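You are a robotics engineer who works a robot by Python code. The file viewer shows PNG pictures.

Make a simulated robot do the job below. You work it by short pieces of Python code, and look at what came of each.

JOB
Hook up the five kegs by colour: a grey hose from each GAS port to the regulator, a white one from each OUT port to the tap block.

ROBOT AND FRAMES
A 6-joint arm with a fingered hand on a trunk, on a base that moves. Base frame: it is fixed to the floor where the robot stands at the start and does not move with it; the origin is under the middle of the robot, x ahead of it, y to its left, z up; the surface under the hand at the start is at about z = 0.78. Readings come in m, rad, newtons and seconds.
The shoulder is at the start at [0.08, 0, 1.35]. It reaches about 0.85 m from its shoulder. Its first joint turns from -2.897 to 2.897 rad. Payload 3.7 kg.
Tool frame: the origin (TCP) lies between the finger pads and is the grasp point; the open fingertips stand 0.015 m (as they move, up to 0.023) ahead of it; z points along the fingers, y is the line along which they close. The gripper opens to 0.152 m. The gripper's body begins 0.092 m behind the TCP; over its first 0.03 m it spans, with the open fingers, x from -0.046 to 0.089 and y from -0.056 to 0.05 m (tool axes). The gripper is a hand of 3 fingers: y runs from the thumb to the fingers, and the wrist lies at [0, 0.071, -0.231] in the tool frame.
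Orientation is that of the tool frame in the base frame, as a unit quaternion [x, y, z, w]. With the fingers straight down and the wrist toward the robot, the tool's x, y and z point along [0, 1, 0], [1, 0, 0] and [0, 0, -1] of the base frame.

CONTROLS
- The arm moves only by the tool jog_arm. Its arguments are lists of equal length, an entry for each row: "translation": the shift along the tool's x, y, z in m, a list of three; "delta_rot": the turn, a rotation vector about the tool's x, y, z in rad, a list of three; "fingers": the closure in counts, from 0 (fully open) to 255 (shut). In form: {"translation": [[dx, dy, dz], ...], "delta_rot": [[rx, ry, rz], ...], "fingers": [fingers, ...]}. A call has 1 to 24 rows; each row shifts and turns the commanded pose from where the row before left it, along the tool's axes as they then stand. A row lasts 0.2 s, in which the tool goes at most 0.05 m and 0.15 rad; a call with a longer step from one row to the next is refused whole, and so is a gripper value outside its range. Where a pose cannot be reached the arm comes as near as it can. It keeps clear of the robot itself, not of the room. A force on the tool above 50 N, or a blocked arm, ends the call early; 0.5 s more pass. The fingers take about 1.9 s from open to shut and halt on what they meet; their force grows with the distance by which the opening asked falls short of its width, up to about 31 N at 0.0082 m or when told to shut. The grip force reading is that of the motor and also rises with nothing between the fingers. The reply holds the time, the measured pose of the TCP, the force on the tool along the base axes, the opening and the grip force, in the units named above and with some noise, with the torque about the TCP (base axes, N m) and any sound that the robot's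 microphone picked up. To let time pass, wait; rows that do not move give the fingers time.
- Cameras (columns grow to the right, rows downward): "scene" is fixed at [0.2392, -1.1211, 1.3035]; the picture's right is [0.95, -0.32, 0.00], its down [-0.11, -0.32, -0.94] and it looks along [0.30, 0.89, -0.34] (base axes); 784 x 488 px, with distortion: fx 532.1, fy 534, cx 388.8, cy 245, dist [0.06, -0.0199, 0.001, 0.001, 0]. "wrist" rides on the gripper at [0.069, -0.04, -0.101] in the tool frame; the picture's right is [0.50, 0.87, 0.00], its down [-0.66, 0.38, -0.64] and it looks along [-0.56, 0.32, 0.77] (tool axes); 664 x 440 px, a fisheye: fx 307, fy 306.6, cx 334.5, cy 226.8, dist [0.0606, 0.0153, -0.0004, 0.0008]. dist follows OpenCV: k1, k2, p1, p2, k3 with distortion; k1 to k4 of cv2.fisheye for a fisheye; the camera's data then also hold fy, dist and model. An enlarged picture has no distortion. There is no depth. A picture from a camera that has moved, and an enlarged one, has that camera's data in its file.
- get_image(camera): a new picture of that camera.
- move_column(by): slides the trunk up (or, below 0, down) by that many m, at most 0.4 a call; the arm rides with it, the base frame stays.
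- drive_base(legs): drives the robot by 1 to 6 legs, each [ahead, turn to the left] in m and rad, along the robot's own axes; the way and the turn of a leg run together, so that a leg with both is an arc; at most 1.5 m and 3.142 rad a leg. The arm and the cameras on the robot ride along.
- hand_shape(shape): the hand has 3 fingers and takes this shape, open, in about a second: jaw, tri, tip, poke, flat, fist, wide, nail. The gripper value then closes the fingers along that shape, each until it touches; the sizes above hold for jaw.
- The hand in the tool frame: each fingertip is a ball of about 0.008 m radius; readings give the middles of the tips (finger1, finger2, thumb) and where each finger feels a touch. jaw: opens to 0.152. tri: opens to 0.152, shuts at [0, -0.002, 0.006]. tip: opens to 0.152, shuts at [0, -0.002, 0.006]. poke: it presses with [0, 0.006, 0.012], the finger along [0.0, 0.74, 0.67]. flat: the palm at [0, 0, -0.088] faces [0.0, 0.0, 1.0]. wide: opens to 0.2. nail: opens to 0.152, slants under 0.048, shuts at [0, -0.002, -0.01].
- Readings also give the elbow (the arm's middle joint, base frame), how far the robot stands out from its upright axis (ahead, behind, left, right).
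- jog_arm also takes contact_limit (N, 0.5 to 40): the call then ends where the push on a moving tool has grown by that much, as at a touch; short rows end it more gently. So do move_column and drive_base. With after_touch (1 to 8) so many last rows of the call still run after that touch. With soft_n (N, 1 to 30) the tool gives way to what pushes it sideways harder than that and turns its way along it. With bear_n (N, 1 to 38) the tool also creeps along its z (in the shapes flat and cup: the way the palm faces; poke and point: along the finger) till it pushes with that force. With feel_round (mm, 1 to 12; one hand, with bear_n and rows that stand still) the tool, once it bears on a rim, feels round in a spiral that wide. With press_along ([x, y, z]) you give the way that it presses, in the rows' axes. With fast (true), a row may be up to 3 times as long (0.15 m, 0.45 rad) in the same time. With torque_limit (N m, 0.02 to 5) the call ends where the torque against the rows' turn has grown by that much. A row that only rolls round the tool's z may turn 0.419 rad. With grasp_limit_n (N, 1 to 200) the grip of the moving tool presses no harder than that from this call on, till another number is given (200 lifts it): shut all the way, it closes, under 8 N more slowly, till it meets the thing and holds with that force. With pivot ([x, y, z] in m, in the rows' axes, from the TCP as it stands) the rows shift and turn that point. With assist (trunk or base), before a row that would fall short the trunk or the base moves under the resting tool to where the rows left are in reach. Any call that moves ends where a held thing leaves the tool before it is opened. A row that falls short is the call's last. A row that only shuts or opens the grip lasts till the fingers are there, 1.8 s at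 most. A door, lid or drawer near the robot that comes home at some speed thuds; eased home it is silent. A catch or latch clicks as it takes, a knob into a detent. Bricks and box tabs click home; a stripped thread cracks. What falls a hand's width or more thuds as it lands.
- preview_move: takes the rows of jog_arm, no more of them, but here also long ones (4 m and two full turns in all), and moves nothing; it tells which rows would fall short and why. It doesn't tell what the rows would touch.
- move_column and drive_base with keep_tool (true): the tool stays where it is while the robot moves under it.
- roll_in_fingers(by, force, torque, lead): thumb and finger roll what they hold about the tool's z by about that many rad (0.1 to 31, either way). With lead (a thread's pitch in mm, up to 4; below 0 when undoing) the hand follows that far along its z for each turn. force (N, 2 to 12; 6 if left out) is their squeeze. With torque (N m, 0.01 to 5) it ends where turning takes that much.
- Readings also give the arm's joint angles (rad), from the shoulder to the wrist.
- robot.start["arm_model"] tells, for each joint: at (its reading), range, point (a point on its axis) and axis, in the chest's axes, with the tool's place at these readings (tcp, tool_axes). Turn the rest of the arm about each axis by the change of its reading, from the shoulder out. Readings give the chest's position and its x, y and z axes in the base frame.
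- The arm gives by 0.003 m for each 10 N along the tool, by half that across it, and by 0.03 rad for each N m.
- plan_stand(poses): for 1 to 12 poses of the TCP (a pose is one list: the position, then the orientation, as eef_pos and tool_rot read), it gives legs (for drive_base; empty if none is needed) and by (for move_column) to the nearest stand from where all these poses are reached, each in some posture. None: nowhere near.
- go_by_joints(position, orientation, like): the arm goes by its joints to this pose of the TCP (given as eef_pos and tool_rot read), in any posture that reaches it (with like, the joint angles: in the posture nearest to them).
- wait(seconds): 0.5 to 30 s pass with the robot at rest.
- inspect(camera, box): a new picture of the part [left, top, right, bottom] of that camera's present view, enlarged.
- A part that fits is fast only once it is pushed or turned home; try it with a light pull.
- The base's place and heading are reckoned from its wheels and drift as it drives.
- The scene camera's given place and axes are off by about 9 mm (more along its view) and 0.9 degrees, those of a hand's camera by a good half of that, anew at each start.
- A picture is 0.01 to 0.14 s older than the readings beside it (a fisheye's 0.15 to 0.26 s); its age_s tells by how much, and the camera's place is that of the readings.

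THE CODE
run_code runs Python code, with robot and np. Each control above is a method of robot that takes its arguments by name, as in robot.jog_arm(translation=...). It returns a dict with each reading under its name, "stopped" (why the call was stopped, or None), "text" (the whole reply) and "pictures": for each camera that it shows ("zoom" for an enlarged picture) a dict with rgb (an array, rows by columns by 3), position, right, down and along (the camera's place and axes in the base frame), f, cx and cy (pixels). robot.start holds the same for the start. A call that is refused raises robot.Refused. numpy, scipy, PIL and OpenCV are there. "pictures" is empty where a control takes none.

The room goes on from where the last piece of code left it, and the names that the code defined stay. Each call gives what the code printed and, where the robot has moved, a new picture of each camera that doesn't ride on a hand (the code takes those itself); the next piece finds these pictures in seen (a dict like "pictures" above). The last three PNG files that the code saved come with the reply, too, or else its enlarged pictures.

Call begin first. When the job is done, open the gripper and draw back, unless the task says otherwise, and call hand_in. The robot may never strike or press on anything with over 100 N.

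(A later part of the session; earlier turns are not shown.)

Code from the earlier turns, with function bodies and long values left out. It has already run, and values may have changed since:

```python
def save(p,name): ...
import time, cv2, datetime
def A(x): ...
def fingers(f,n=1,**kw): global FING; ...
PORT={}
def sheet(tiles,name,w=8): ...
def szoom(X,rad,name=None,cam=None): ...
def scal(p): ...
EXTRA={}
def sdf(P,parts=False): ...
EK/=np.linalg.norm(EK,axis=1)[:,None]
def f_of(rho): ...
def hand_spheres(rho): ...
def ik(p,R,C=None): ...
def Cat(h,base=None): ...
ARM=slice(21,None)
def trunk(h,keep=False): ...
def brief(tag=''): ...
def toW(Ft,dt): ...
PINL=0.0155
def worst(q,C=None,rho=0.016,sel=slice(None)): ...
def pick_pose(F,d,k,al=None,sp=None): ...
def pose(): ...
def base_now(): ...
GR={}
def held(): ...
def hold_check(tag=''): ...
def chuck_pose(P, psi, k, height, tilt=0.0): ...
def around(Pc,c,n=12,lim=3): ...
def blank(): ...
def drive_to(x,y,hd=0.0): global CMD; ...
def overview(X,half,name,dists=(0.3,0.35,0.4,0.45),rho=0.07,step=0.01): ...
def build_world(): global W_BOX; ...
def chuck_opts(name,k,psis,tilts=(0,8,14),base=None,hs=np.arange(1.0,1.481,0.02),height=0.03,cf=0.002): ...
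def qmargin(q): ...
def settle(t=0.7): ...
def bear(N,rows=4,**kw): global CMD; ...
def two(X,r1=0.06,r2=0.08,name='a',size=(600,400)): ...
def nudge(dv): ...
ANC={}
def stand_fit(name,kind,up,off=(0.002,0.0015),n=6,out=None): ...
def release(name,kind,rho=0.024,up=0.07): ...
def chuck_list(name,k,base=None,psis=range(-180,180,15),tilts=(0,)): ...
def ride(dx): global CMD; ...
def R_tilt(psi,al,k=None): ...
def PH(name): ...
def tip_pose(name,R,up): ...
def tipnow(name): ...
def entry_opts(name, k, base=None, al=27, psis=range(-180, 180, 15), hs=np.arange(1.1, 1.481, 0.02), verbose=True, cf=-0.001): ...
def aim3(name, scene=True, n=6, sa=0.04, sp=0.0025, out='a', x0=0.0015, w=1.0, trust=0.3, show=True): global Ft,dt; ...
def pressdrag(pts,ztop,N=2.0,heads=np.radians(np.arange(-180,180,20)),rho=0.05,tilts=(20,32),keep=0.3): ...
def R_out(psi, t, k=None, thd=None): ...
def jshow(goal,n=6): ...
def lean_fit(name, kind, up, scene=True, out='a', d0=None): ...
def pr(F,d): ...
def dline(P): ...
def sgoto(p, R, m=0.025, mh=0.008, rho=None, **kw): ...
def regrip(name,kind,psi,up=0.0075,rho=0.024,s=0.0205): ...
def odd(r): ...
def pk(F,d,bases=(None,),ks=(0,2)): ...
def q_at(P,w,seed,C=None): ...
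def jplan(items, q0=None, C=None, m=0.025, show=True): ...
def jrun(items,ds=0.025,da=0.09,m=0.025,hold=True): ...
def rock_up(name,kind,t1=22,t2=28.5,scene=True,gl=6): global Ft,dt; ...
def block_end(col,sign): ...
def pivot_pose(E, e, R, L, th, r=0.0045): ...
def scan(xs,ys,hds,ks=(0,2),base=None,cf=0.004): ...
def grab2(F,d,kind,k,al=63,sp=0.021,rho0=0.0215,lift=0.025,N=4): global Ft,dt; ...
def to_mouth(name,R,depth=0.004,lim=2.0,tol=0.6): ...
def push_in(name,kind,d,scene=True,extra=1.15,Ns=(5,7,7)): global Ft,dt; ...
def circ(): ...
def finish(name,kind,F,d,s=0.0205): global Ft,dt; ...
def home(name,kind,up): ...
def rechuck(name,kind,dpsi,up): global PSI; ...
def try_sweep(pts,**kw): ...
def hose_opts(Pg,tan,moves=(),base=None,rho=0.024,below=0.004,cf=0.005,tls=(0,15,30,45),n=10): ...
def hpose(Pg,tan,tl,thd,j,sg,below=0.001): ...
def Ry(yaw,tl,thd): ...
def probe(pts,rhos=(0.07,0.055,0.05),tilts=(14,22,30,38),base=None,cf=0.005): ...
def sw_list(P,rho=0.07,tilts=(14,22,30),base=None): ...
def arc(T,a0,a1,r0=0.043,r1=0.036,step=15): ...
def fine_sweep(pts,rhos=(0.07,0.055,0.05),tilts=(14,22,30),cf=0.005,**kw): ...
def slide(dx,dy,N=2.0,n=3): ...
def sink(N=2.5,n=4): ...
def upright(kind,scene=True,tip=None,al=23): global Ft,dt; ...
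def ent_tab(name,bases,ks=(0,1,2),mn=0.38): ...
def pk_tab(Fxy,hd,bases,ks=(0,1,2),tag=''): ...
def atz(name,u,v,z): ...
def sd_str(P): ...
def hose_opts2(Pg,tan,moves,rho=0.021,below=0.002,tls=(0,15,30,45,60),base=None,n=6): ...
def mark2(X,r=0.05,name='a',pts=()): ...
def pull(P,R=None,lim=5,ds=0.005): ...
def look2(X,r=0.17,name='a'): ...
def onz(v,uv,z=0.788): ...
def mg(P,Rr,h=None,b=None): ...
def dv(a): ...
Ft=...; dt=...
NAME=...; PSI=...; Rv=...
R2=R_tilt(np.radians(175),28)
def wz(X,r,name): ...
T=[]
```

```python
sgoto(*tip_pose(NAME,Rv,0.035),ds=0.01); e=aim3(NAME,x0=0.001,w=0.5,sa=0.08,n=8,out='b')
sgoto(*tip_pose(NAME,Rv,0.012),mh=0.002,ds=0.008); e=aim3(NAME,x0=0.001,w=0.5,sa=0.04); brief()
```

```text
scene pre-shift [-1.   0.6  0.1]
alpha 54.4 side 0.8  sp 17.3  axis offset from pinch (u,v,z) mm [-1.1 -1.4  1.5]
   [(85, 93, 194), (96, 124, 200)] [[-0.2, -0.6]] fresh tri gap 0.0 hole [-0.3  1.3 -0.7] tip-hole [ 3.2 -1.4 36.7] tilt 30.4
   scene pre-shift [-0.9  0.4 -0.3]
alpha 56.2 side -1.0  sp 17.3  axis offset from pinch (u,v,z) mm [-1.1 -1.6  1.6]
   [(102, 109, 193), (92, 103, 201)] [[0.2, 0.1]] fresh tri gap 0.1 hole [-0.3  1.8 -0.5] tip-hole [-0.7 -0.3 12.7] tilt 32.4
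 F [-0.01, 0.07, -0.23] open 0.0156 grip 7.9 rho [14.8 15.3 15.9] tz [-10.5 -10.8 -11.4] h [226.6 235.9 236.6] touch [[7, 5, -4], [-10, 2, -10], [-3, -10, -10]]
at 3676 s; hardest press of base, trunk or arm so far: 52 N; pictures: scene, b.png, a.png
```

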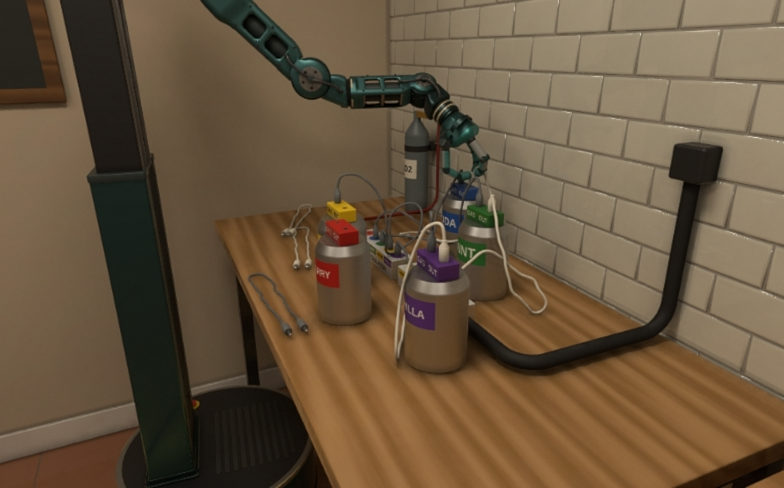

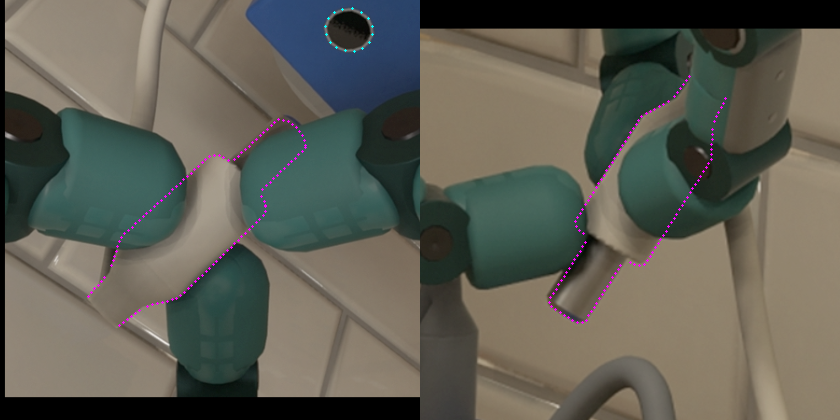

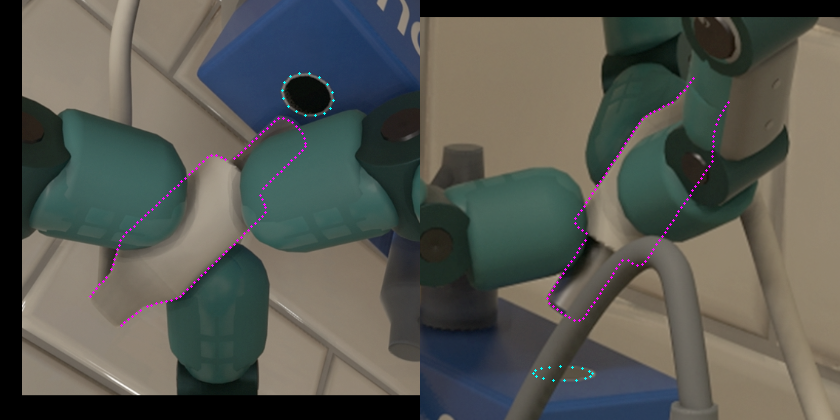

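```python
Rv=R_tilt(PSI,22); to_mouth(NAME,Rv); e=sink(); brief()
two(PORT[NAME]+[0,0,0.008],0.022,0.03)
```

```text
above [ 0.3 -0.4  4.4] 1
STOP: stopped in row 9: the force on the tool changed by as much as was asked; the commanded pos
mouth [-0.8 -0.6 -1.8]
 F [-0.98, 0.07, 0.2] open 0.0151 grip 7.9 rho [14.8 15.3 14.9] tz [-10.5 -10.8 -11.1] h [212.2 220.8 221.2] touch [[7, 5, -4], [-10, 2, -10], [-3, -10, -9]]
sink [-0.9  0.1 -4.1] [-1.72, 0.27, 1.51]
sink [-1.   0.2 -3.8] [-2.65, -0.77, 2.41]
 F [-2.65, -0.77, 2.41] open 0.0149 grip 10.6 rho [13.3 15.3 14.9] tz [-11.3 -10.8 -11.1] h [211.5 218.8 219.2] touch [[7, 5, -5], [-11, 2, -9], [-3, -10, -8]]
at 3685 s; hardest press of base, trunk or arm so far: 52 N; pictures: scene, a.png
```

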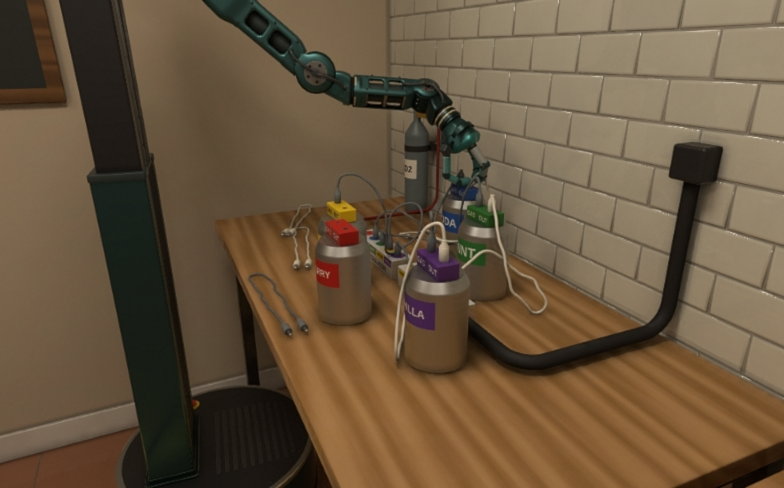

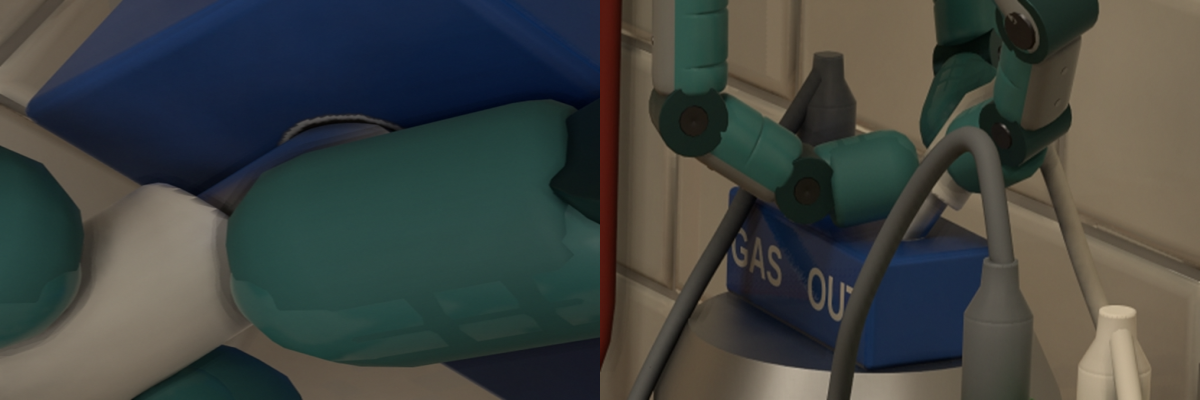

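```python
def rock_push(kind,al=20,scene=True):
    F,d=toW(Ft,dt); Tip=F+PINL*d; Tip[:2]=(Tip[:2]+PH(NAME)[:2])/2
    F,d=upright(kind,tip=Tip,al=al,scene=scene); tl=np.degrees(np.arccos(-d[2])); dep=(PINL-(F[2]-PH(NAME)[2]))*1000
    if tl>9 and dep>1.5 and held():
        print('again'); fingers(255,2,grasp_limit_n=8); bear(2.5,4); F,d=upright(kind,tip=PH(NAME)-[0,0,max(dep,2.5)/1000],al=al,scene=scene); tl=np.degrees(np.arccos(-d[2])); dep=(PINL-(F[2]-PH(NAME)[2]))*1000
    import shutil; shutil.copy('a.png','b.png')
    if tl<9 and dep>2 and held():
        F,d=push_in(NAME,kind,d,scene=scene); dep=(PINL-(F[2]-PH(NAME)[2]))*1000
    print('depth',round(dep,1)); return F,d,dep
F,d,dep=rock_push('w')
chuck_list(NAME,0,psis=[135,150,165,180])
```

```text
end q [ 0.21  0.65  0.93 -0.77 -1.02 -1.7 ] 0.55
None {}
rocked F [2.1, -0.6, 2.0] open 0.0136 grip 7.7 rho [ 9.4 15.3 16.4] tz [-14.   -9.4  -9.9] h [220.1 221.6 222.5] touch [None, [-11, 1, -8], [-2, -11, -9]]
lean fit: face [ 0.7 -0.  14.4] d [-0.038  0.003 -0.999] tilt 2.2 depth 1.1 [(76, 83, 175), (71, 103, 191)]
alpha 22.4 side -0.6  sp 12.9  axis offset from pinch (u,v,z) mm [ 0.7 -1.4 -0.3]
depth 1.1
   chuck (0.54, 165, 0, 1.26, 0.25, 0.049, 0.011) [0.22, 1.14, 0.84, -0.61, -1.6, -2.19]
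   chuck (0.58, 180, 0, 1.3, 0.35, 0.046, 0.006) [0.24, 1.02, 0.95, -0.49, -1.46, -2.41]
at 3689 s; hardest press of base, trunk or arm so far: 52 N; pictures: scene, a.png, b.png
```

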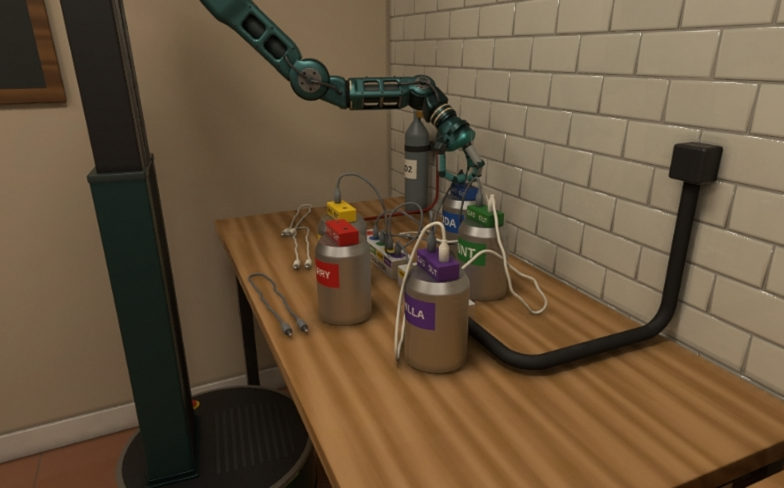

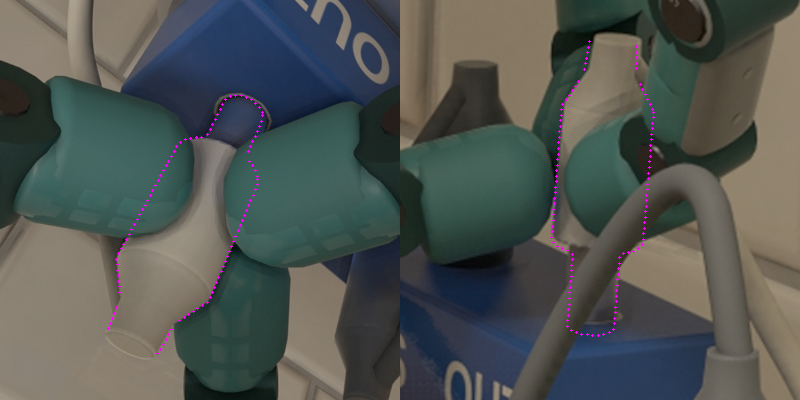

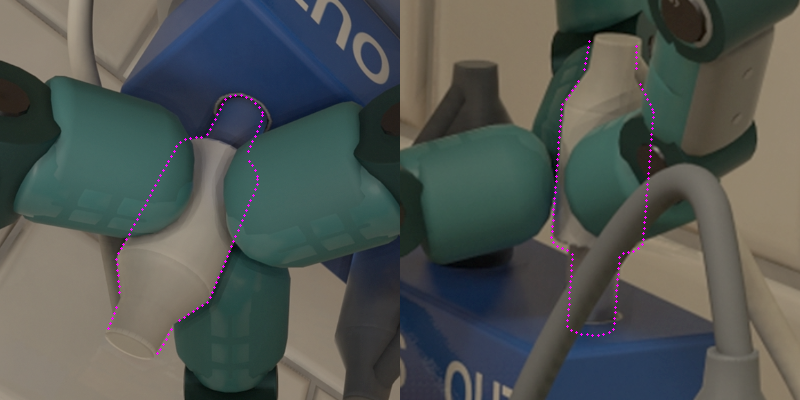

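```python
F,d=push_in(NAME,'w',d,Ns=(5,7,8)); dep=(PINL-(F[2]-PH(NAME)[2]))*1000; print(dep)
for h in (1.3,1.34,1.38,1.42):
    for ps in (165,175): print(h,ps,mg(*chuck_pose(PH(NAME),np.radians(ps),0,0.027),h),mg(*chuck_pose(PH(NAME),np.radians(ps),0,0.1),h),mg(*pose(),h))
```

```text
turned [-1.8 -0.  -2.1]
 F [1.74, 0.02, 2.73] open 0.0124 grip 11.7 rho [ 7.7 15.3 16.4] tz [-15.2  -9.4  -9.9] h [220.2 220.8 221.5] touch [[0, 2, -8], [-11, 2, -6], [-3, -10, -7]]
5 [-1.1 -0.2 -4. ] [1.12, 0.05, 3.61]
7 [-0.1 -0.6 -8.9] [1.19, -0.02, 3.6]
8 [ 0.6  0.4 -9.9] [1.36, 0.17, 6.29]
 F [1.36, 0.17, 6.29] open 0.0138 grip 11.9 rho [ 7.7 15.5 15.3] tz [-15.2 -10.7 -10.9] h [212.3 214.2 214.1] touch [[0, 1, -8], [-11, 3, -6], [-3, -11, -7]]
lean fit: face [0.  0.2 4. ] d [ 0.002 -0.005 -1.   ] tilt 0.3 depth 11.5 [(67, 68, 176), (72, 81, 189)]
alpha 22.8 side -1.0  sp 15.3  axis offset from pinch (u,v,z) mm [ 0.  -1.9 -0.1]
11.517167432187044
1.3 165 (0.41, -2.1) (0.28, -2.2) (0.52, -2.1)
1.3 175 (0.45, -2.3) (0.32, -2.4) (0.52, -2.1)
1.34 165 (0.34, -2.1) (0.35, -2.2) (0.62, -2.0)
1.34 175 (0.47, -2.3) (0.39, -2.4) (0.62, -2.0)
1.38 165 (0.19, -2.0) (0.41, -2.1) (0.72, -1.9)
1.38 175 (0.35, -2.2) (0.47, -2.3) (0.72, -1.9)
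1.42 165 None (0.32, -2.1) (0.79, -1.8)
1.42 175 (0.15, -2.1) (0.45, -2.2) (0.79, -1.8)
at 3697 s; hardest press of base, trunk or arm so far: 52 N; pictures: scene, a.png
```

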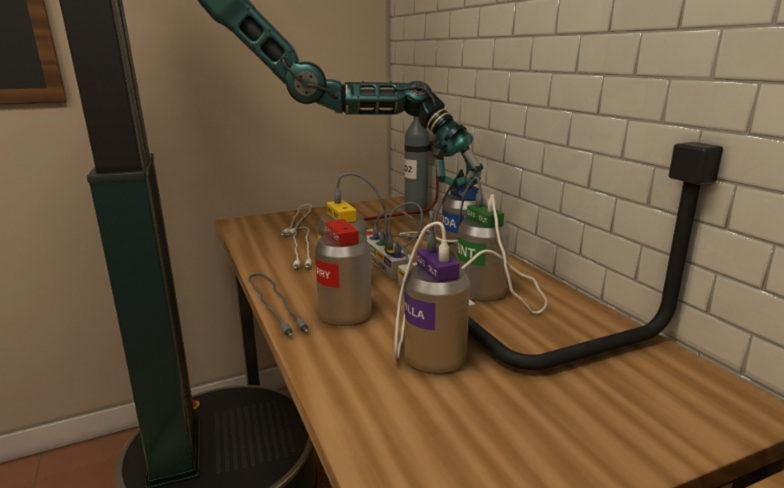

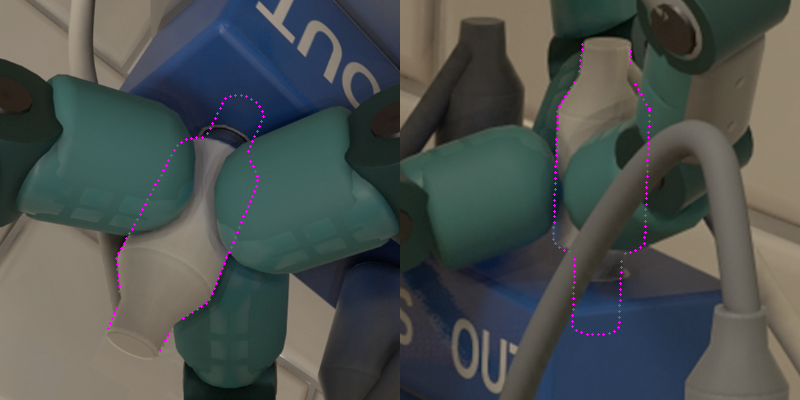

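```python
bear(1.5,3); fingers(f_of(0.0195),2,grasp_limit_n=5); nudge([0,0,0.005]); fingers(f_of(0.025),1); settle(0.5); trunk(1.35,keep=True); settle(0.5); brief('open')
PSI=np.radians(170); up=0.0045; Pa=PH(NAME); c=chuck_pose(Pa,PSI,0,up+0.0205); print(worst(ik(*c),None,0.025))
around(Pa+[0,0,up+0.0205],c,8,3); settle(0.6); brief('upright')
F,d=stand_fit(NAME,'w',up,ANC[NAME,'w'][:2],out='b'); assert np.linalg.norm((F-PH(NAME))[:2])<0.005 and d[2]<-0.985
sn=finish(NAME,'w',F,d)
if sn: release(NAME,'w')
two(PORT[NAME]+[0,0,0.02],0.05,0.045,name='c')
```

```text
open F [0.01, 0.1, -0.22] open 0.0336 grip 0.0 rho [24.6 25.7 26. ] tz [-10.4  -9.5 -10.4] h [205.2 218.8 219.4] touch []
(8, 39, 0.0127)
upright F [0.02, -0.14, -0.02] open 0.0336 grip 0.0 rho [24.6 25.7 26. ] tz [-10.4  -9.5 -10.4] h [221.7 220.9 221.8] touch []
  fit 103 tip [840.4  30.4 964.4] [ 0.0054 -0.0082 -1.    ] [(103, 105, 139)] []
  fit 101 tip [840.4  30.4 964.4] [ 0.0054 -0.0095 -0.9999] [(101, 104, 139)] []
standing [0.1 2.  4.6] [ 0.005 -0.008 -1.   ]
chuck F [-0.04, 0.18, 0.52] open 0.011 grip 4.3 rho [14.2 15.3 14.6] tz [ -8.5  -9.2 -10.2] h [220.  220.8 221.7] touch [[7, 2, -10], [-7, 5, -9], [1, -8, -10]]
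chuck F [-0.04, 0.86, 0.04] open 0.011 grip 9.7 rho [12.6 14.  14.6] tz [ -9.8  -9.2 -10.2] h [220.9 220.4 221.3] touch [[6, 3, -8], [-7, 4, -8], [1, -7, -10]]
centre off [-0.8 -0.9] [-0.04  0.86]
6N tip xy [0.4 1.9] depth 11.1 tilt 0.3 F [-0.35, 1.07, 4.91] grip 31.2 0.0102 []
12N tip xy [0.9 1.6] depth 12.7 tilt 0.5 F [-1.51, 1.54, 9.82] grip 31.1 0.0103 []
21N tip xy [0.7 1. ] depth 17.1 tilt 1.0 F [-2.52, 1.98, 16.8] grip 31.4 0.011 ['heard: snap']
    {'heard': 'snap'} None
pressed F [-2.52, 1.98, 16.8] open 0.011 grip 31.4 rho [13.5 14.  13.1] tz [-10.   -9.2 -10.7] h [214.7 214.2 215.8] touch [[8, 2, -4], [-7, 6, -5], [2, -7, -6]]
eased tip xy [ 0.5 -0.1] depth 17.1 tilt 0.1 F [-1.68, 1.85, 8.75] grip 30.9 0.01 []
SNAP
open F [-0.1, 0.18, -0.03] open 0.0337 grip 0.0 rho [24.4 25.8 23.6] tz [-9.9 -9.9 -9.7] h [213.7 213.8 213.6] touch []
up F [-0.4, 0.1, 0.2] open 0.0337 grip 0.0 rho [24.4 25.8 23.6] tz [-9.9 -9.9 -9.7] h [283.3 283.4 283.2] touch []
at 3724 s; hardest press of base, trunk or arm so far: 52 N; pictures: scene, b.png, c.png
```

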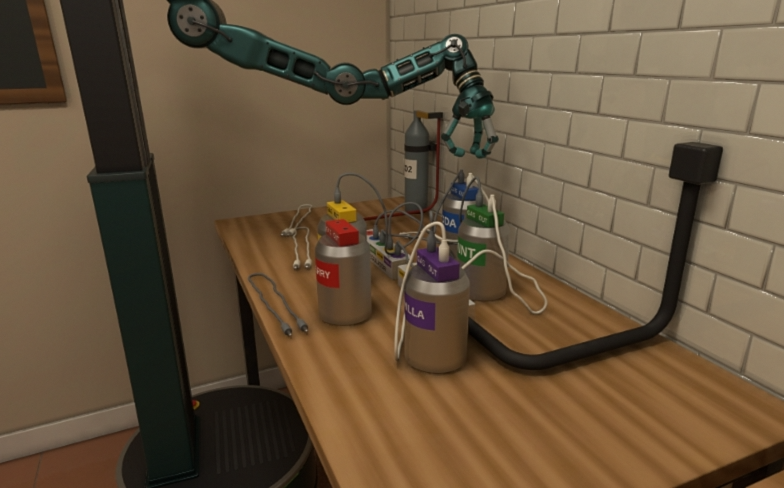

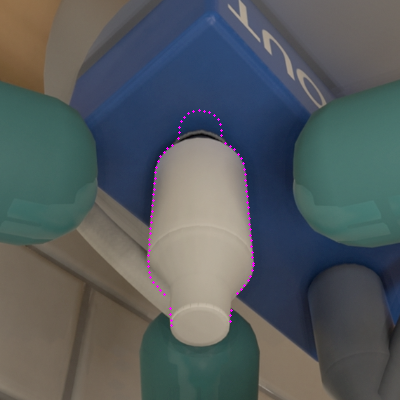

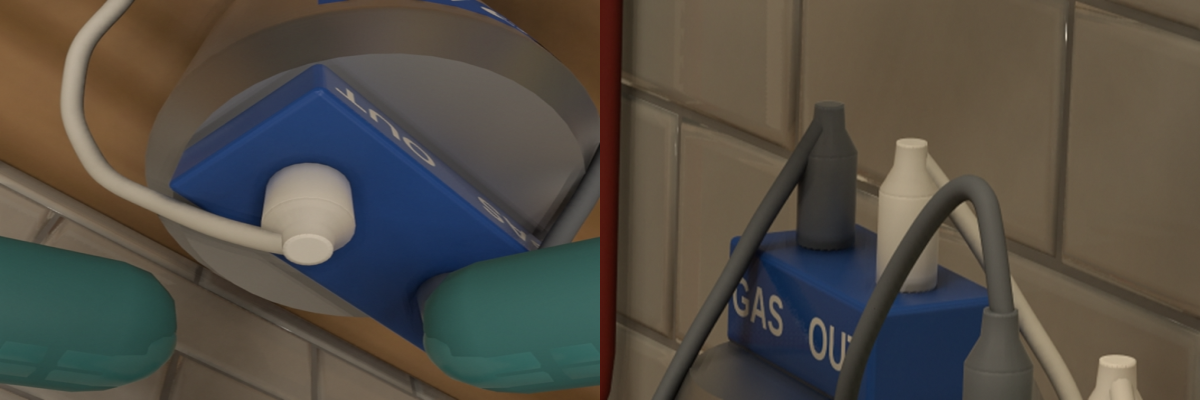

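```python
EXTRA['out_blue']=(PORT['out_blue']+[0,0,0.006],PORT['out_blue']+[0,0,0.04],0.008); build_world()
fingers(f_of(0.06)); trunk(1.48)
overview((0.76,0.14),0.18,'a',dists=(0.4,0.45,0.5),step=0.02)
overview((0.68,-0.13),0.16,'b',dists=(0.45,0.5),step=0.02)
SC=scal(szoom(A([0.68,-0.1,0.87]),0.13)); save(SC,'c.png')
```

```text
at 3744 s; hardest press of base, trunk or arm so far: 52 N; pictures: scene, a.png, b.png, c.png
```

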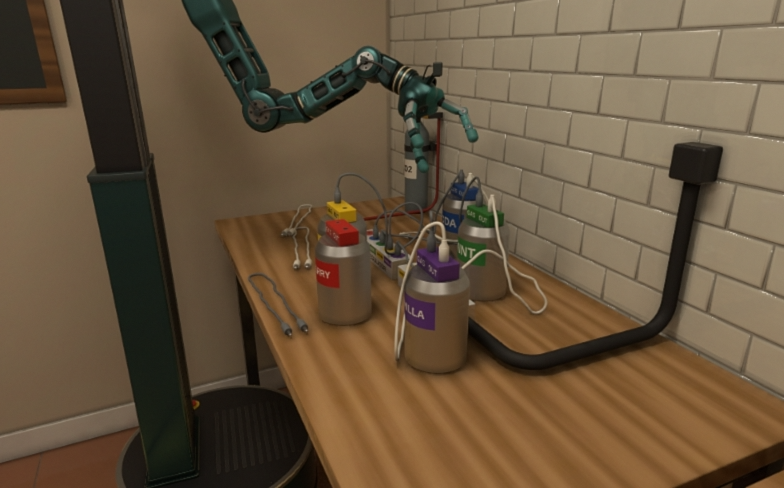

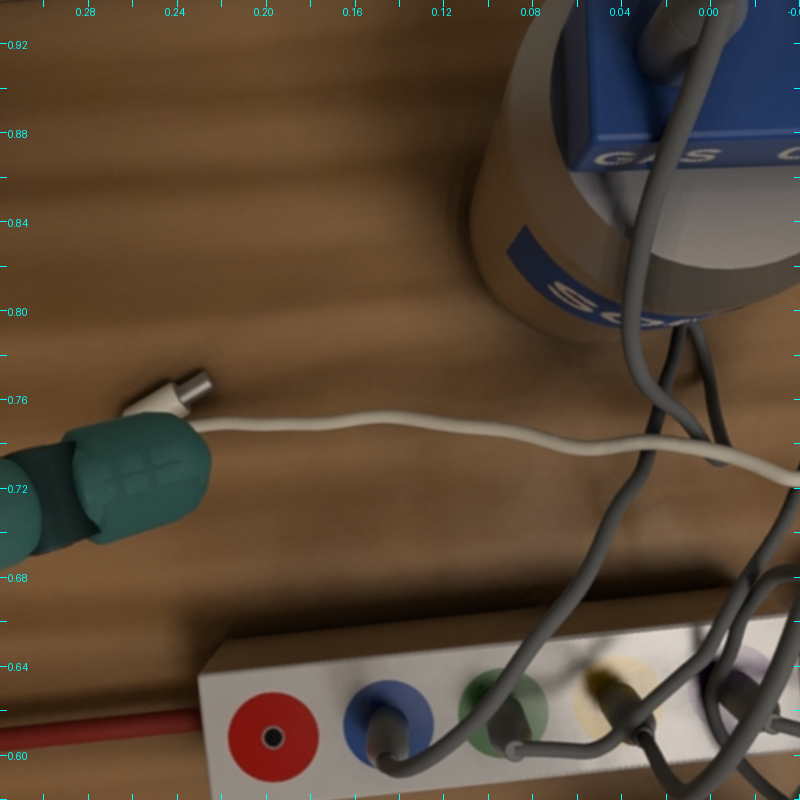

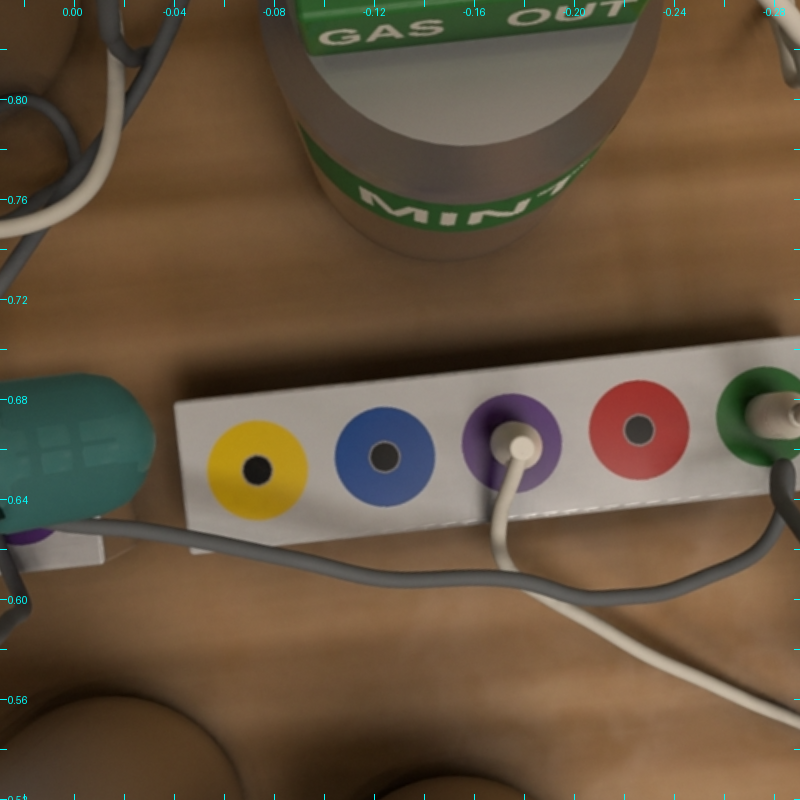

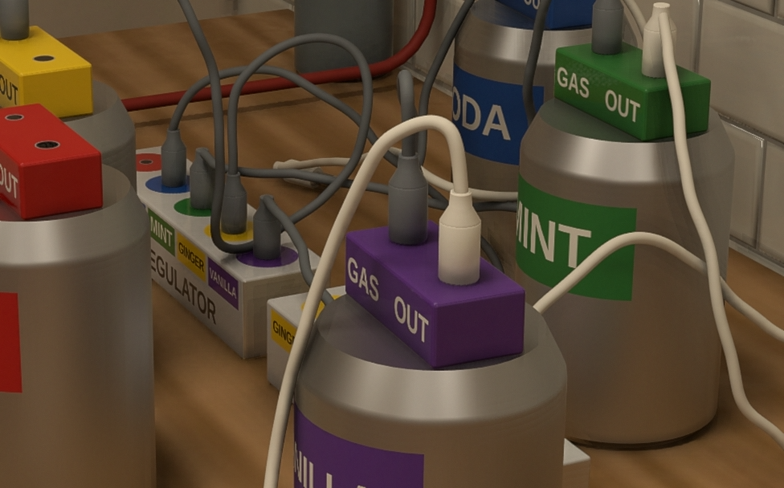

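```python
for b in [None,(0.21,0.22,0.007),(0.2,0.1,0)]:
    print(b)
    for k in (0,2): entry_opts('tap_blue',k,b,hs=np.arange(1.24,1.481,0.04),psis=list(range(-135,-44,15))+list(range(60,151,15)))
chuck_list('tap_blue',2,None,psis=[75,90,105,120]); chuck_list('tap_blue',2,(0.2,0.1,0),psis=[75,90,105,120])
overview((0.77,0.26),0.08,'a')
```

```text
None
   0 (0.373, -135, 1.36, 0.002, 0.007, [0.97, 0.59, 0.88, 0.98, -1.06, 2.28], (1.32, 1.36))
   0 (0.381, -120, 1.28, 0.002, 0.007, [0.98, 0.7, 0.98, 0.97, -1.4, 2.29], (1.28, 1.32))
(0.21, 0.22, 0.007)
   0 (0.373, -135, 1.36, 0.002, 0.007, [1.03, 0.51, 1.03, 0.96, -1.15, 2.3], (1.32, 1.4))
   0 (0.386, -120, 1.32, 0.002, 0.007, [1.04, 0.63, 0.95, 0.99, -1.4, 2.18], (1.32, 1.36))
(0.2, 0.1, 0)
   0 (0.373, -135, 1.48, 0.002, 0.007, [0.83, 0.31, 0.87, 1.15, -0.8, 2.05], (1.36, 1.48))
   0 (0.423, -120, 1.44, 0.002, 0.007, [0.85, 0.37, 0.94, 1.06, -1.11, 2.04], (1.36, 1.44))
   2 (0.415, -60, 1.4, -0.0, 0.001, [0.57, 0.53, 1.01, -0.11, -1.34, -2.65], (1.4, 1.44))
   2 (0.392, 90, 1.48, 0.002, 0.007, [0.48, 0.47, 0.8, 0.2, -1.38, 1.04], (1.44, 1.48))
   2 (0.481, 105, 1.48, 0.002, 0.007, [0.49, 0.45, 0.85, 0.17, -1.45, 0.78], (1.44, 1.48))
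   2 (0.476, 120, 1.48, 0.002, 0.007, [0.51, 0.43, 0.88, 0.12, -1.51, 0.52], (1.44, 1.48))
at 3748 s; hardest press of base, trunk or arm so far: 52 N; pictures: scene, a.png
```

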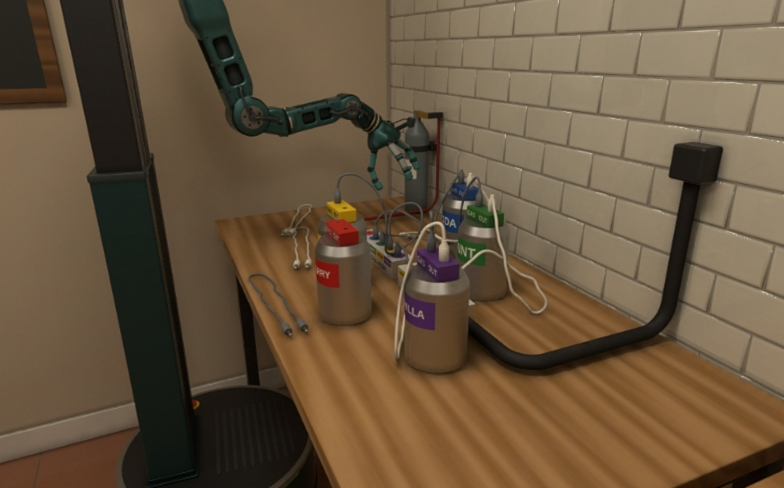

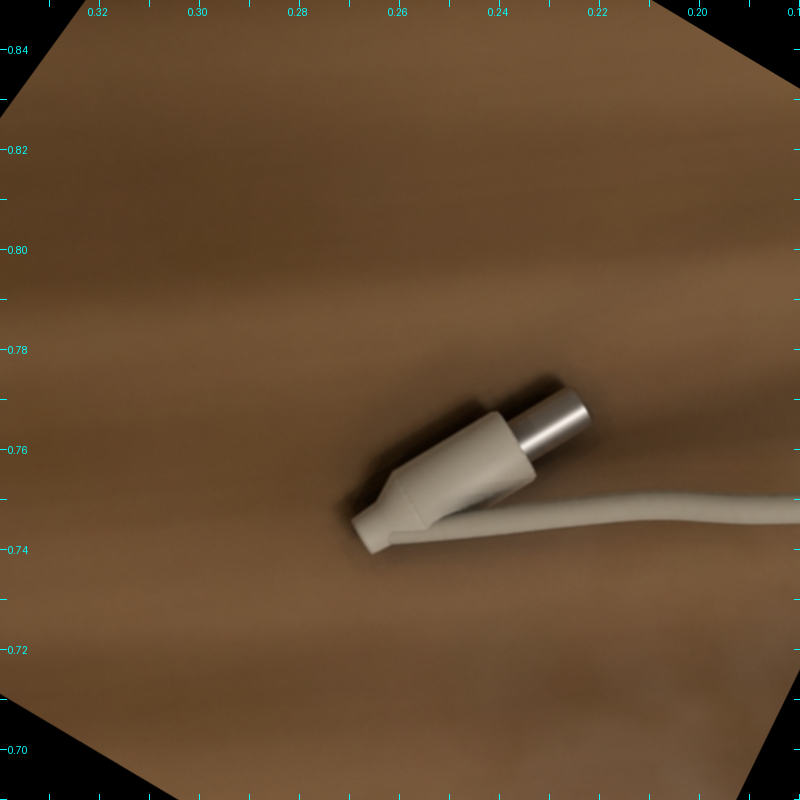

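```python
for b in [(0.2,0.05,0),(0.2,0.0,0),(0.15,0.0,0),(0.2,-0.06,0),(0.15,-0.06,0)]:
    print(b)
    for k in (0,2):
        o=entry_opts('tap_blue',k,b,hs=np.arange(1.24,1.481,0.04),psis=list(range(-135,-44,15))+list(range(60,151,15)),verbose=False)
        c=chuck_opts('tap_blue',k,list(range(-135,-44,15))+list(range(60,151,15)),(0,),base=b,height=0.027)
        print('  k',k,'entry',[(x[1],round(x[0],2),x[2]) for x in o],'chuck',[(x[1],x[0],x[3]) for x in c])
for hd in (20,45,70,90):
    f=A([0.742,0.268,0])+0.0365*dv(hd); pk_tab(tuple(f[:2].round(3)),hd,[(0.2,0.05,0),(0.2,0.0,0),(0.2,-0.06,0)],ks=(0,2))
blank()
```

```text
(0.2, 0.05, 0)
  k 0 entry [(-135, 0.35, 1.48), (-120, 0.42, 1.48)] chuck [(-135, 0.21, 1.48), (-120, 0.44, 1.48), (120, 0.35, 1.46)]
  k 2 entry [(-60, 0.44, 1.44), (90, 0.49, 1.48), (105, 0.52, 1.48), (120, 0.46, 1.48)] chuck [(-120, 0.35, 1.46), (-45, 0.41, 1.48)]
(0.2, 0.0, 0)
  k 0 entry [(-135, 0.27, 1.48), (-120, 0.41, 1.48)] chuck [(-120, 0.41, 1.48), (120, 0.27, 1.46)]
  k 2 entry [(-60, 0.44, 1.44), (90, 0.49, 1.48), (105, 0.54, 1.48), (120, 0.46, 1.48)] chuck [(-120, 0.27, 1.46), (-45, 0.47, 1.48), (90, 0.12, 1.46)]
(0.15, 0.0, 0)
  k 0 entry [(-135, 0.37, 1.48), (-120, 0.42, 1.44)] chuck [(-120, 0.37, 1.48), (120, 0.23, 1.42)]
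  k 2 entry [(-60, 0.44, 1.4), (90, 0.46, 1.44), (105, 0.47, 1.44), (120, 0.44, 1.48)] chuck [(-120, 0.23, 1.42), (-45, 0.49, 1.48), (90, 0.12, 1.42)]
(0.2, -0.06, 0)
  k 0 entry [(-135, 0.17, 1.48), (-120, 0.32, 1.48)] chuck [(-120, 0.2, 1.48), (120, 0.24, 1.48)]
  k 2 entry [(-60, 0.44, 1.48), (90, 0.49, 1.48), (105, 0.55, 1.48), (120, 0.47, 1.48)] chuck [(-120, 0.24, 1.48), (-45, 0.5, 1.48), (90, 0.23, 1.48), (105, 0.21, 1.48)]
(0.15, -0.06, 0)
  k 0 entry [(-135, 0.18, 1.48), (-120, 0.42, 1.48)] chuck []
  k 2 entry [(-60, 0.44, 1.44), (90, 0.47, 1.44), (105, 0.53, 1.48), (120, 0.54, 1.48)] chuck [(-45, 0.5, 1.48), (90, 0.21, 1.44)]
 (np.float64(0.776), np.float64(0.28)) 20 fing (0.0565, 22, 3) (0.2, 0.05)k0(1.36)k2(1.36) (0.2, 0.0)k0(1.32)k2(1.32) (0.2, -0.06)k2(1.32)
 (np.float64(0.768), np.float64(0.294)) 45 fing (0.0527, 23, 3) (0.2, 0.05)k0(1.32)k2(1.36) (0.2, 0.0)k2(1.32)
 (np.float64(0.754), np.float64(0.302)) 70 fing (0.0413, 19, 3) (0.2, 0.05)k2(1.36)
 (np.float64(0.742), np.float64(0.304)) 90 fing (0.0324, 18, 3)
at 3748 s; hardest press of base, trunk or arm so far: 52 N; pictures: a.png
```

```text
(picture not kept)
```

```python
for b in [(0.2,0.05,0),(0.2,0.0,0),(0.23,0.03,0)]:
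    print(b,chuck_opts('tap_blue',2,[75,90,100,110,120],(0,5,10),base=b,height=0.027))
    for ps in (90,105):
        c=chuck_pose(PORT['tap_blue'],np.radians(ps),2,0.025); C=Cat(1.48,b); q=ik(*c,C)
        if q is not None: print('   ',ps,q.round(2),round(qmargin(q),2),worst(q,C,0.02,ARM),worst(q,C,0.02))
print(list(EXTRA)); blank()
```

```text
(0.2, 0.05, 0) [(0.12, 90, 5, 1.46, 0.07, 0.016, 0.009), (0.13, 90, 10, 1.46, 0.09, 0.022, 0.008), (0.13, 100, 10, 1.46, 0.03, 0.033, 0.008)]
    90 [ 0.58  0.67  0.38  0.57 -1.5   0.82] 0.0 (25, 13, 0.0161) (4, 13, 0.0117)
(0.2, 0.0, 0) [(0.12, 90, 0, 1.46, 0.06, 0.01, 0.011), (0.2, 90, 5, 1.48, 0.15, 0.016, 0.009), (0.21, 90, 10, 1.48, 0.18, 0.022, 0.008), (0.21, 100, 5, 1.48, 0.08, 0.029, 0.008), (0.2, 100, 10, 1.48, 0.11, 0.033, 0.008), (0.16, 110, 10, 1.48, 0.05, 0.035, 0.008)]
    90 [ 0.48  0.48  0.76  0.61 -1.6   1.  ] 0.34 (25, 13, 0.0161) (4, 13, 0.0117)
    105 [ 0.46  0.58  0.58  0.51 -1.65  0.77] 0.2 (21, 13, 0.0314) (4, 13, 0.0057)
(0.23, 0.03, 0) [(0.11, 90, 0, 1.48, 0.05, 0.01, 0.011), (0.12, 90, 5, 1.48, 0.08, 0.016, 0.009), (0.14, 90, 10, 1.48, 0.11, 0.022, 0.008), (0.14, 100, 10, 1.48, 0.04, 0.033, 0.008)]
    90 [ 0.58  0.43  0.85  0.57 -1.69  0.94] 0.26 (25, 13, 0.0161) (4, 13, 0.0117)
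    105 [ 0.55  0.5   0.72  0.47 -1.75  0.72] 0.2 (21, 13, 0.0314) (4, 13, 0.0057)
['tap_green', 'out_green', 'tap_purple', 'out_purple', 'gas_purple', 'reg_purple', 'gas_green', 'reg_green', 'gas_blue', 'reg_blue', 'gas_yellow', 'reg_yellow', 'g2a', 'g2b', 'out_blue']
at 3748 s; hardest press of base, trunk or arm so far: 52 N; pictures: a.png
```

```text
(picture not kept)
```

```python
T=(0.742,0.268)
fine_sweep([(0.760,0.208)]+arc(T,-70,18,0.050,0.036,step=12))
overview((0.77,0.27),0.08,'b')
ride(-0.05); drive_to(0.13,0.0); ride(0.09)
overview((0.77,0.26),0.09,'a')
```

```text
sweep 0.52 1.38 0 -90 14
in F [-0.7, -0.2, -0.9] open 0.1214 grip 0.1 rho [70.1 69.2 69.9] tz [6.  5.9 6.4] h [ 9.8 35.1 34.9] touch []
swept F [0.3, 0.0, -0.3] open 0.1214 grip 0.0 rho [70.1 69.2 69.9] tz [6.  5.9 6.4] h [11.6 36.9 36.7] touch []
ride clearance 0.13676748542299685
None {} [0.1325 0.2212 0.0058]
drive: arm clearance 0.113 leg dist 0.388 column u 0.256
None {}
register 6  shift mm [-1.6 -4.5 -0.6] rot -0.0061 resid max 0.31
register 6  shift mm [-0.  -0.  -0.5] rot -0.0003 resid max 0.32
base [ 0.1233  0.0007 -0.0046]
ride clearance 0.08031553868182625
None {} [ 0.2116 -0.0003 -0.0116]
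at 3795 s; hardest press of base, trunk or arm so far: 52 N; pictures: scene, b.png, a.png
```

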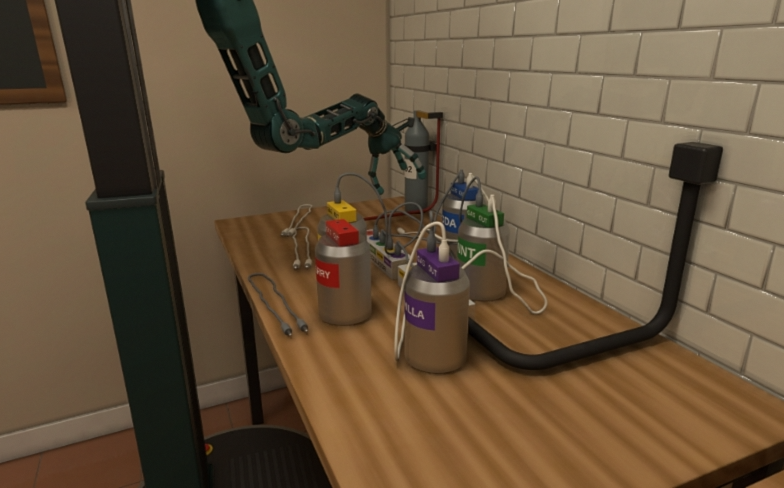

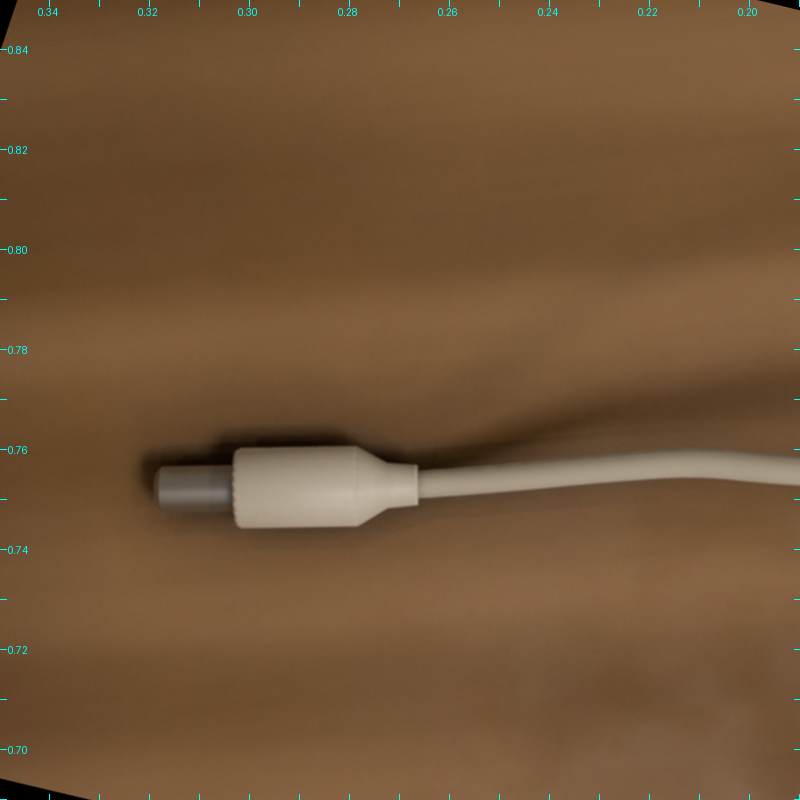

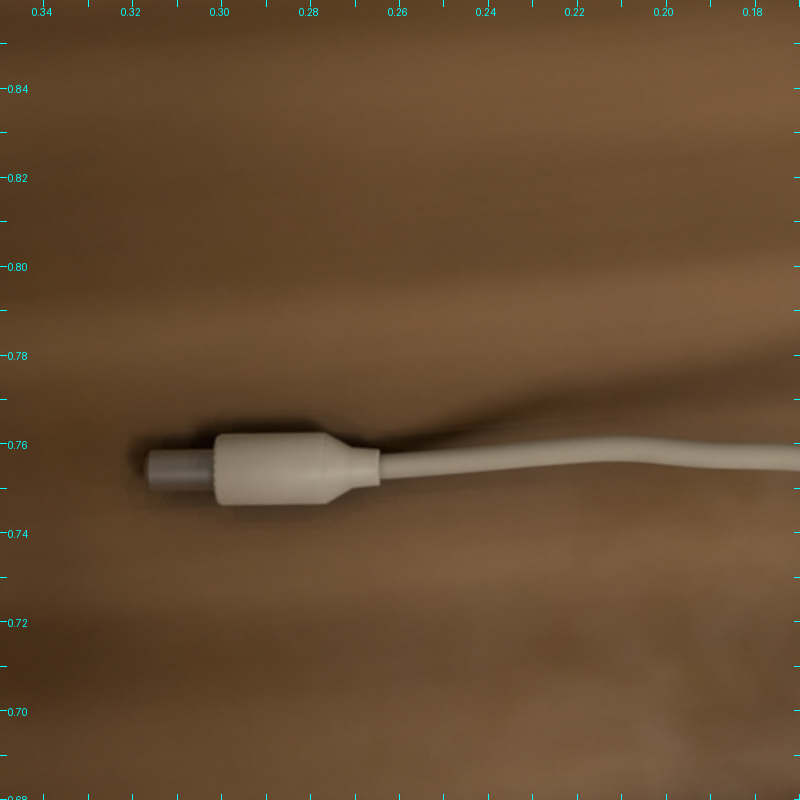

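```python
pk((0.754,0.301),91,ks=(0,1,2))
for f,hd in [((0.79,0.30),75),((0.80,0.295),65),((0.82,0.29),60),((0.81,0.29),50),((0.72,0.30),105)]: pk(f,hd,ks=(2,),bases=(None,(0.24,0,-0.01)))
g=pick_pose(A([0.754,0.301,0.788]),dv(91),2,63,0.021)
for h in (1.24,1.3,1.36,1.42):
    q=ik(*g,Cat(h)); print(h,None if q is None else (q.round(2),round(qmargin(q),2),worst(q,Cat(h),0.02,ARM)))
blank()
```

```text
[0.754 0.301] 91 None k 0 none
[0.754 0.301] 91 None k 1 (0.504, 1.36, 0.36, 0.034) (1.28, 1.38) fing 0.042 [-0.5, 0.54, 0.87, -0.27, -0.87, -1.88]
[0.754 0.301] 91 None k 2 none
[0.79 0.3 ] 75 None k 2 none
[0.79 0.3 ] 75 (0.24, 0, -0.01) k 2 none
[0.8   0.295] 65 None k 2 none
[0.8   0.295] 65 (0.24, 0, -0.01) k 2 none
[0.82 0.29] 60 None k 2 none
[0.82 0.29] 60 (0.24, 0, -0.01) k 2 none
[0.81 0.29] 50 None k 2 none
[0.81 0.29] 50 (0.24, 0, -0.01) k 2 (0.167, 1.4, 0.07, 0.017) (1.4, 1.4) fing 0.085 [-0.4, 0.5, 0.56, 1.7, -0.44, 1.22]
[0.72 0.3 ] 105 None k 2 none
[0.72 0.3 ] 105 (0.24, 0, -0.01) k 2 none
1.24 (array([-0.27,  0.59,  1.06,  1.14, -1.38,  1.74]), np.float64(0.57), (34, 8, -0.03))
1.3 (array([-0.27,  0.64,  0.73,  1.21, -1.27,  1.47]), np.float64(0.35), (34, 43, -0.0127))
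1.36 None
1.42 None
at 3795 s; hardest press of base, trunk or arm so far: 52 N; pictures: a.png
```

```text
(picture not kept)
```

```python
entry_opts('tap_blue',1,None,hs=np.arange(1.24,1.481,0.02),psis=list(range(60,121,10)))
chuck_list('tap_blue',1,None,psis=[60,70,80,90,100])
blank()
```

```text
chuck (0.44, 70, 0, 1.48, 0.3, 0.024, 0.008) [0.21, 0.11, 1.34, -0.51, -0.93, -2.29]
   chuck (0.45, 80, 0, 1.48, 0.27, 0.029, 0.011) [0.25, 0.09, 1.36, -0.38, -0.84, -2.53]
   chuck (0.25, 90, 0, 1.48, 0.08, 0.028, 0.011) [0.28, 0.08, 1.38, -0.21, -0.79, -2.81]
at 3795 s; hardest press of base, trunk or arm so far: 52 N; pictures: a.png
```

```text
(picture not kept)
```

```python
def why_entry(name,k,ps,al=27,base=None,hs=(1.36,1.42,1.48)):
    GR['k']=k; pin=-EK[k]*0.0078+A([0,0,-0.0105]); dd_=lambda a:np.cos(np.radians(a))*A([0,0,1.])+np.sin(np.radians(a))*EK[k]
    R=R_tilt(np.radians(ps),al,k); g0=(PORT[name]-[0,0,0.003]-R@(pin+0.034*dd_(56)),R); H=hand_spheres(0.016); D=sdf(g0[0]+H[:,:3]@R.T,True)-H[:,3:4]
    print(ps,al,'fing',D[:21].min().round(4),np.unravel_index(D[:21].argmin(),D[:21].shape),'body',D[21:].min().round(4),np.unravel_index(D[21:].argmin(),D[21:].shape)[1])
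    for h in hs:
        C=Cat(h,base); q=ik(*g0,C)
        if q is not None: print('    ',h,q.round(2),round(qmargin(q),2),worst(q,C,0.016,ARM))
for ps in (60,75,90): 
    for al in (27,22): why_entry('tap_blue',1,ps,al)
print(sdf(A([[0.5,0,1.0]]),True).shape, list(EXTRA)); blank()
```

```text
60 27 fing -0.0027 (np.int64(16), np.int64(33)) body 0.028 13
     1.36 [-0.03  0.22  1.48 -0.99 -1.5  -2.26] 0.45 (36, 41, -0.0499)
     1.42 [-0.03  0.25  1.21 -1.01 -1.37 -2.05] 0.52 (37, 44, -0.0373)
     1.48 [-0.03  0.34  0.82 -1.09 -1.22 -1.78] 0.44 (37, 43, -0.0102)
60 22 fing -0.0061 (np.int64(16), np.int64(33)) body 0.0314 13
     1.36 [ 0.01  0.2   1.55 -0.9  -1.48 -2.28] 0.45 (36, 41, -0.0431)
     1.42 [ 0.01  0.21  1.31 -0.93 -1.33 -2.09] 0.47 (37, 44, -0.0334)
     1.48 [ 0.01  0.28  0.96 -1.01 -1.18 -1.85] 0.56 (37, 43, -0.013)
75 27 fing 0.0017 (np.int64(9), np.int64(4)) body 0.0234 44
     1.36 [-0.03  0.12  1.62 -0.92 -1.31 -2.44] 0.35 (38, 44, -0.0405)
     1.42 [-0.03  0.13  1.37 -0.98 -1.17 -2.24] 0.37 (37, 43, -0.0453)
     1.48 [-0.03  0.2   1.04 -1.1  -1.03 -1.98] 0.46 (37, 43, -0.0278)
75 22 fing 0.0039 (np.int64(9), np.int64(4)) body 0.0327 13
     1.36 [ 0.02  0.1   1.67 -0.81 -1.29 -2.48] 0.33 (37, 41, -0.032)
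     1.42 [ 0.02  0.11  1.44 -0.88 -1.14 -2.3 ] 0.34 (37, 43, -0.0313)
     1.48 [ 0.02  0.17  1.12 -0.99 -0.98 -2.06] 0.42 (38, 44, -0.0166)
90 27 fing 0.0017 (np.int64(9), np.int64(4)) body 0.0161 44
     1.36 [ 0.01  0.02  1.74 -0.78 -1.1  -2.67] 0.21 (37, 41, -0.04)
     1.42 [ 0.01  0.03  1.5  -0.89 -0.94 -2.47] 0.23 (37, 41, -0.0334)
     1.48 [ 0.01  0.09  1.19 -1.06 -0.8  -2.19] 0.31 (38, 44, -0.0358)
90 22 fing 0.0039 (np.int64(9), np.int64(4)) body 0.0321 44
     1.36 [ 0.07  0.02  1.77 -0.65 -1.1  -2.73] 0.21 (37, 41, -0.0301)
     1.42 [ 0.07  0.03  1.54 -0.75 -0.93 -2.56] 0.22 (37, 41, -0.0217)
     1.48 [ 0.07  0.07  1.25 -0.91 -0.76 -2.31] 0.29 (38, 43, -0.0205)
(1, 46) ['tap_green', 'out_green', 'tap_purple', 'out_purple', 'gas_purple', 'reg_purple', 'gas_green', 'reg_green', 'gas_blue', 'reg_blue', 'gas_yellow', 'reg_yellow', 'g2a', 'g2b', 'out_blue']
at 3795 s; hardest press of base, trunk or arm so far: 52 N; pictures: a.png
```

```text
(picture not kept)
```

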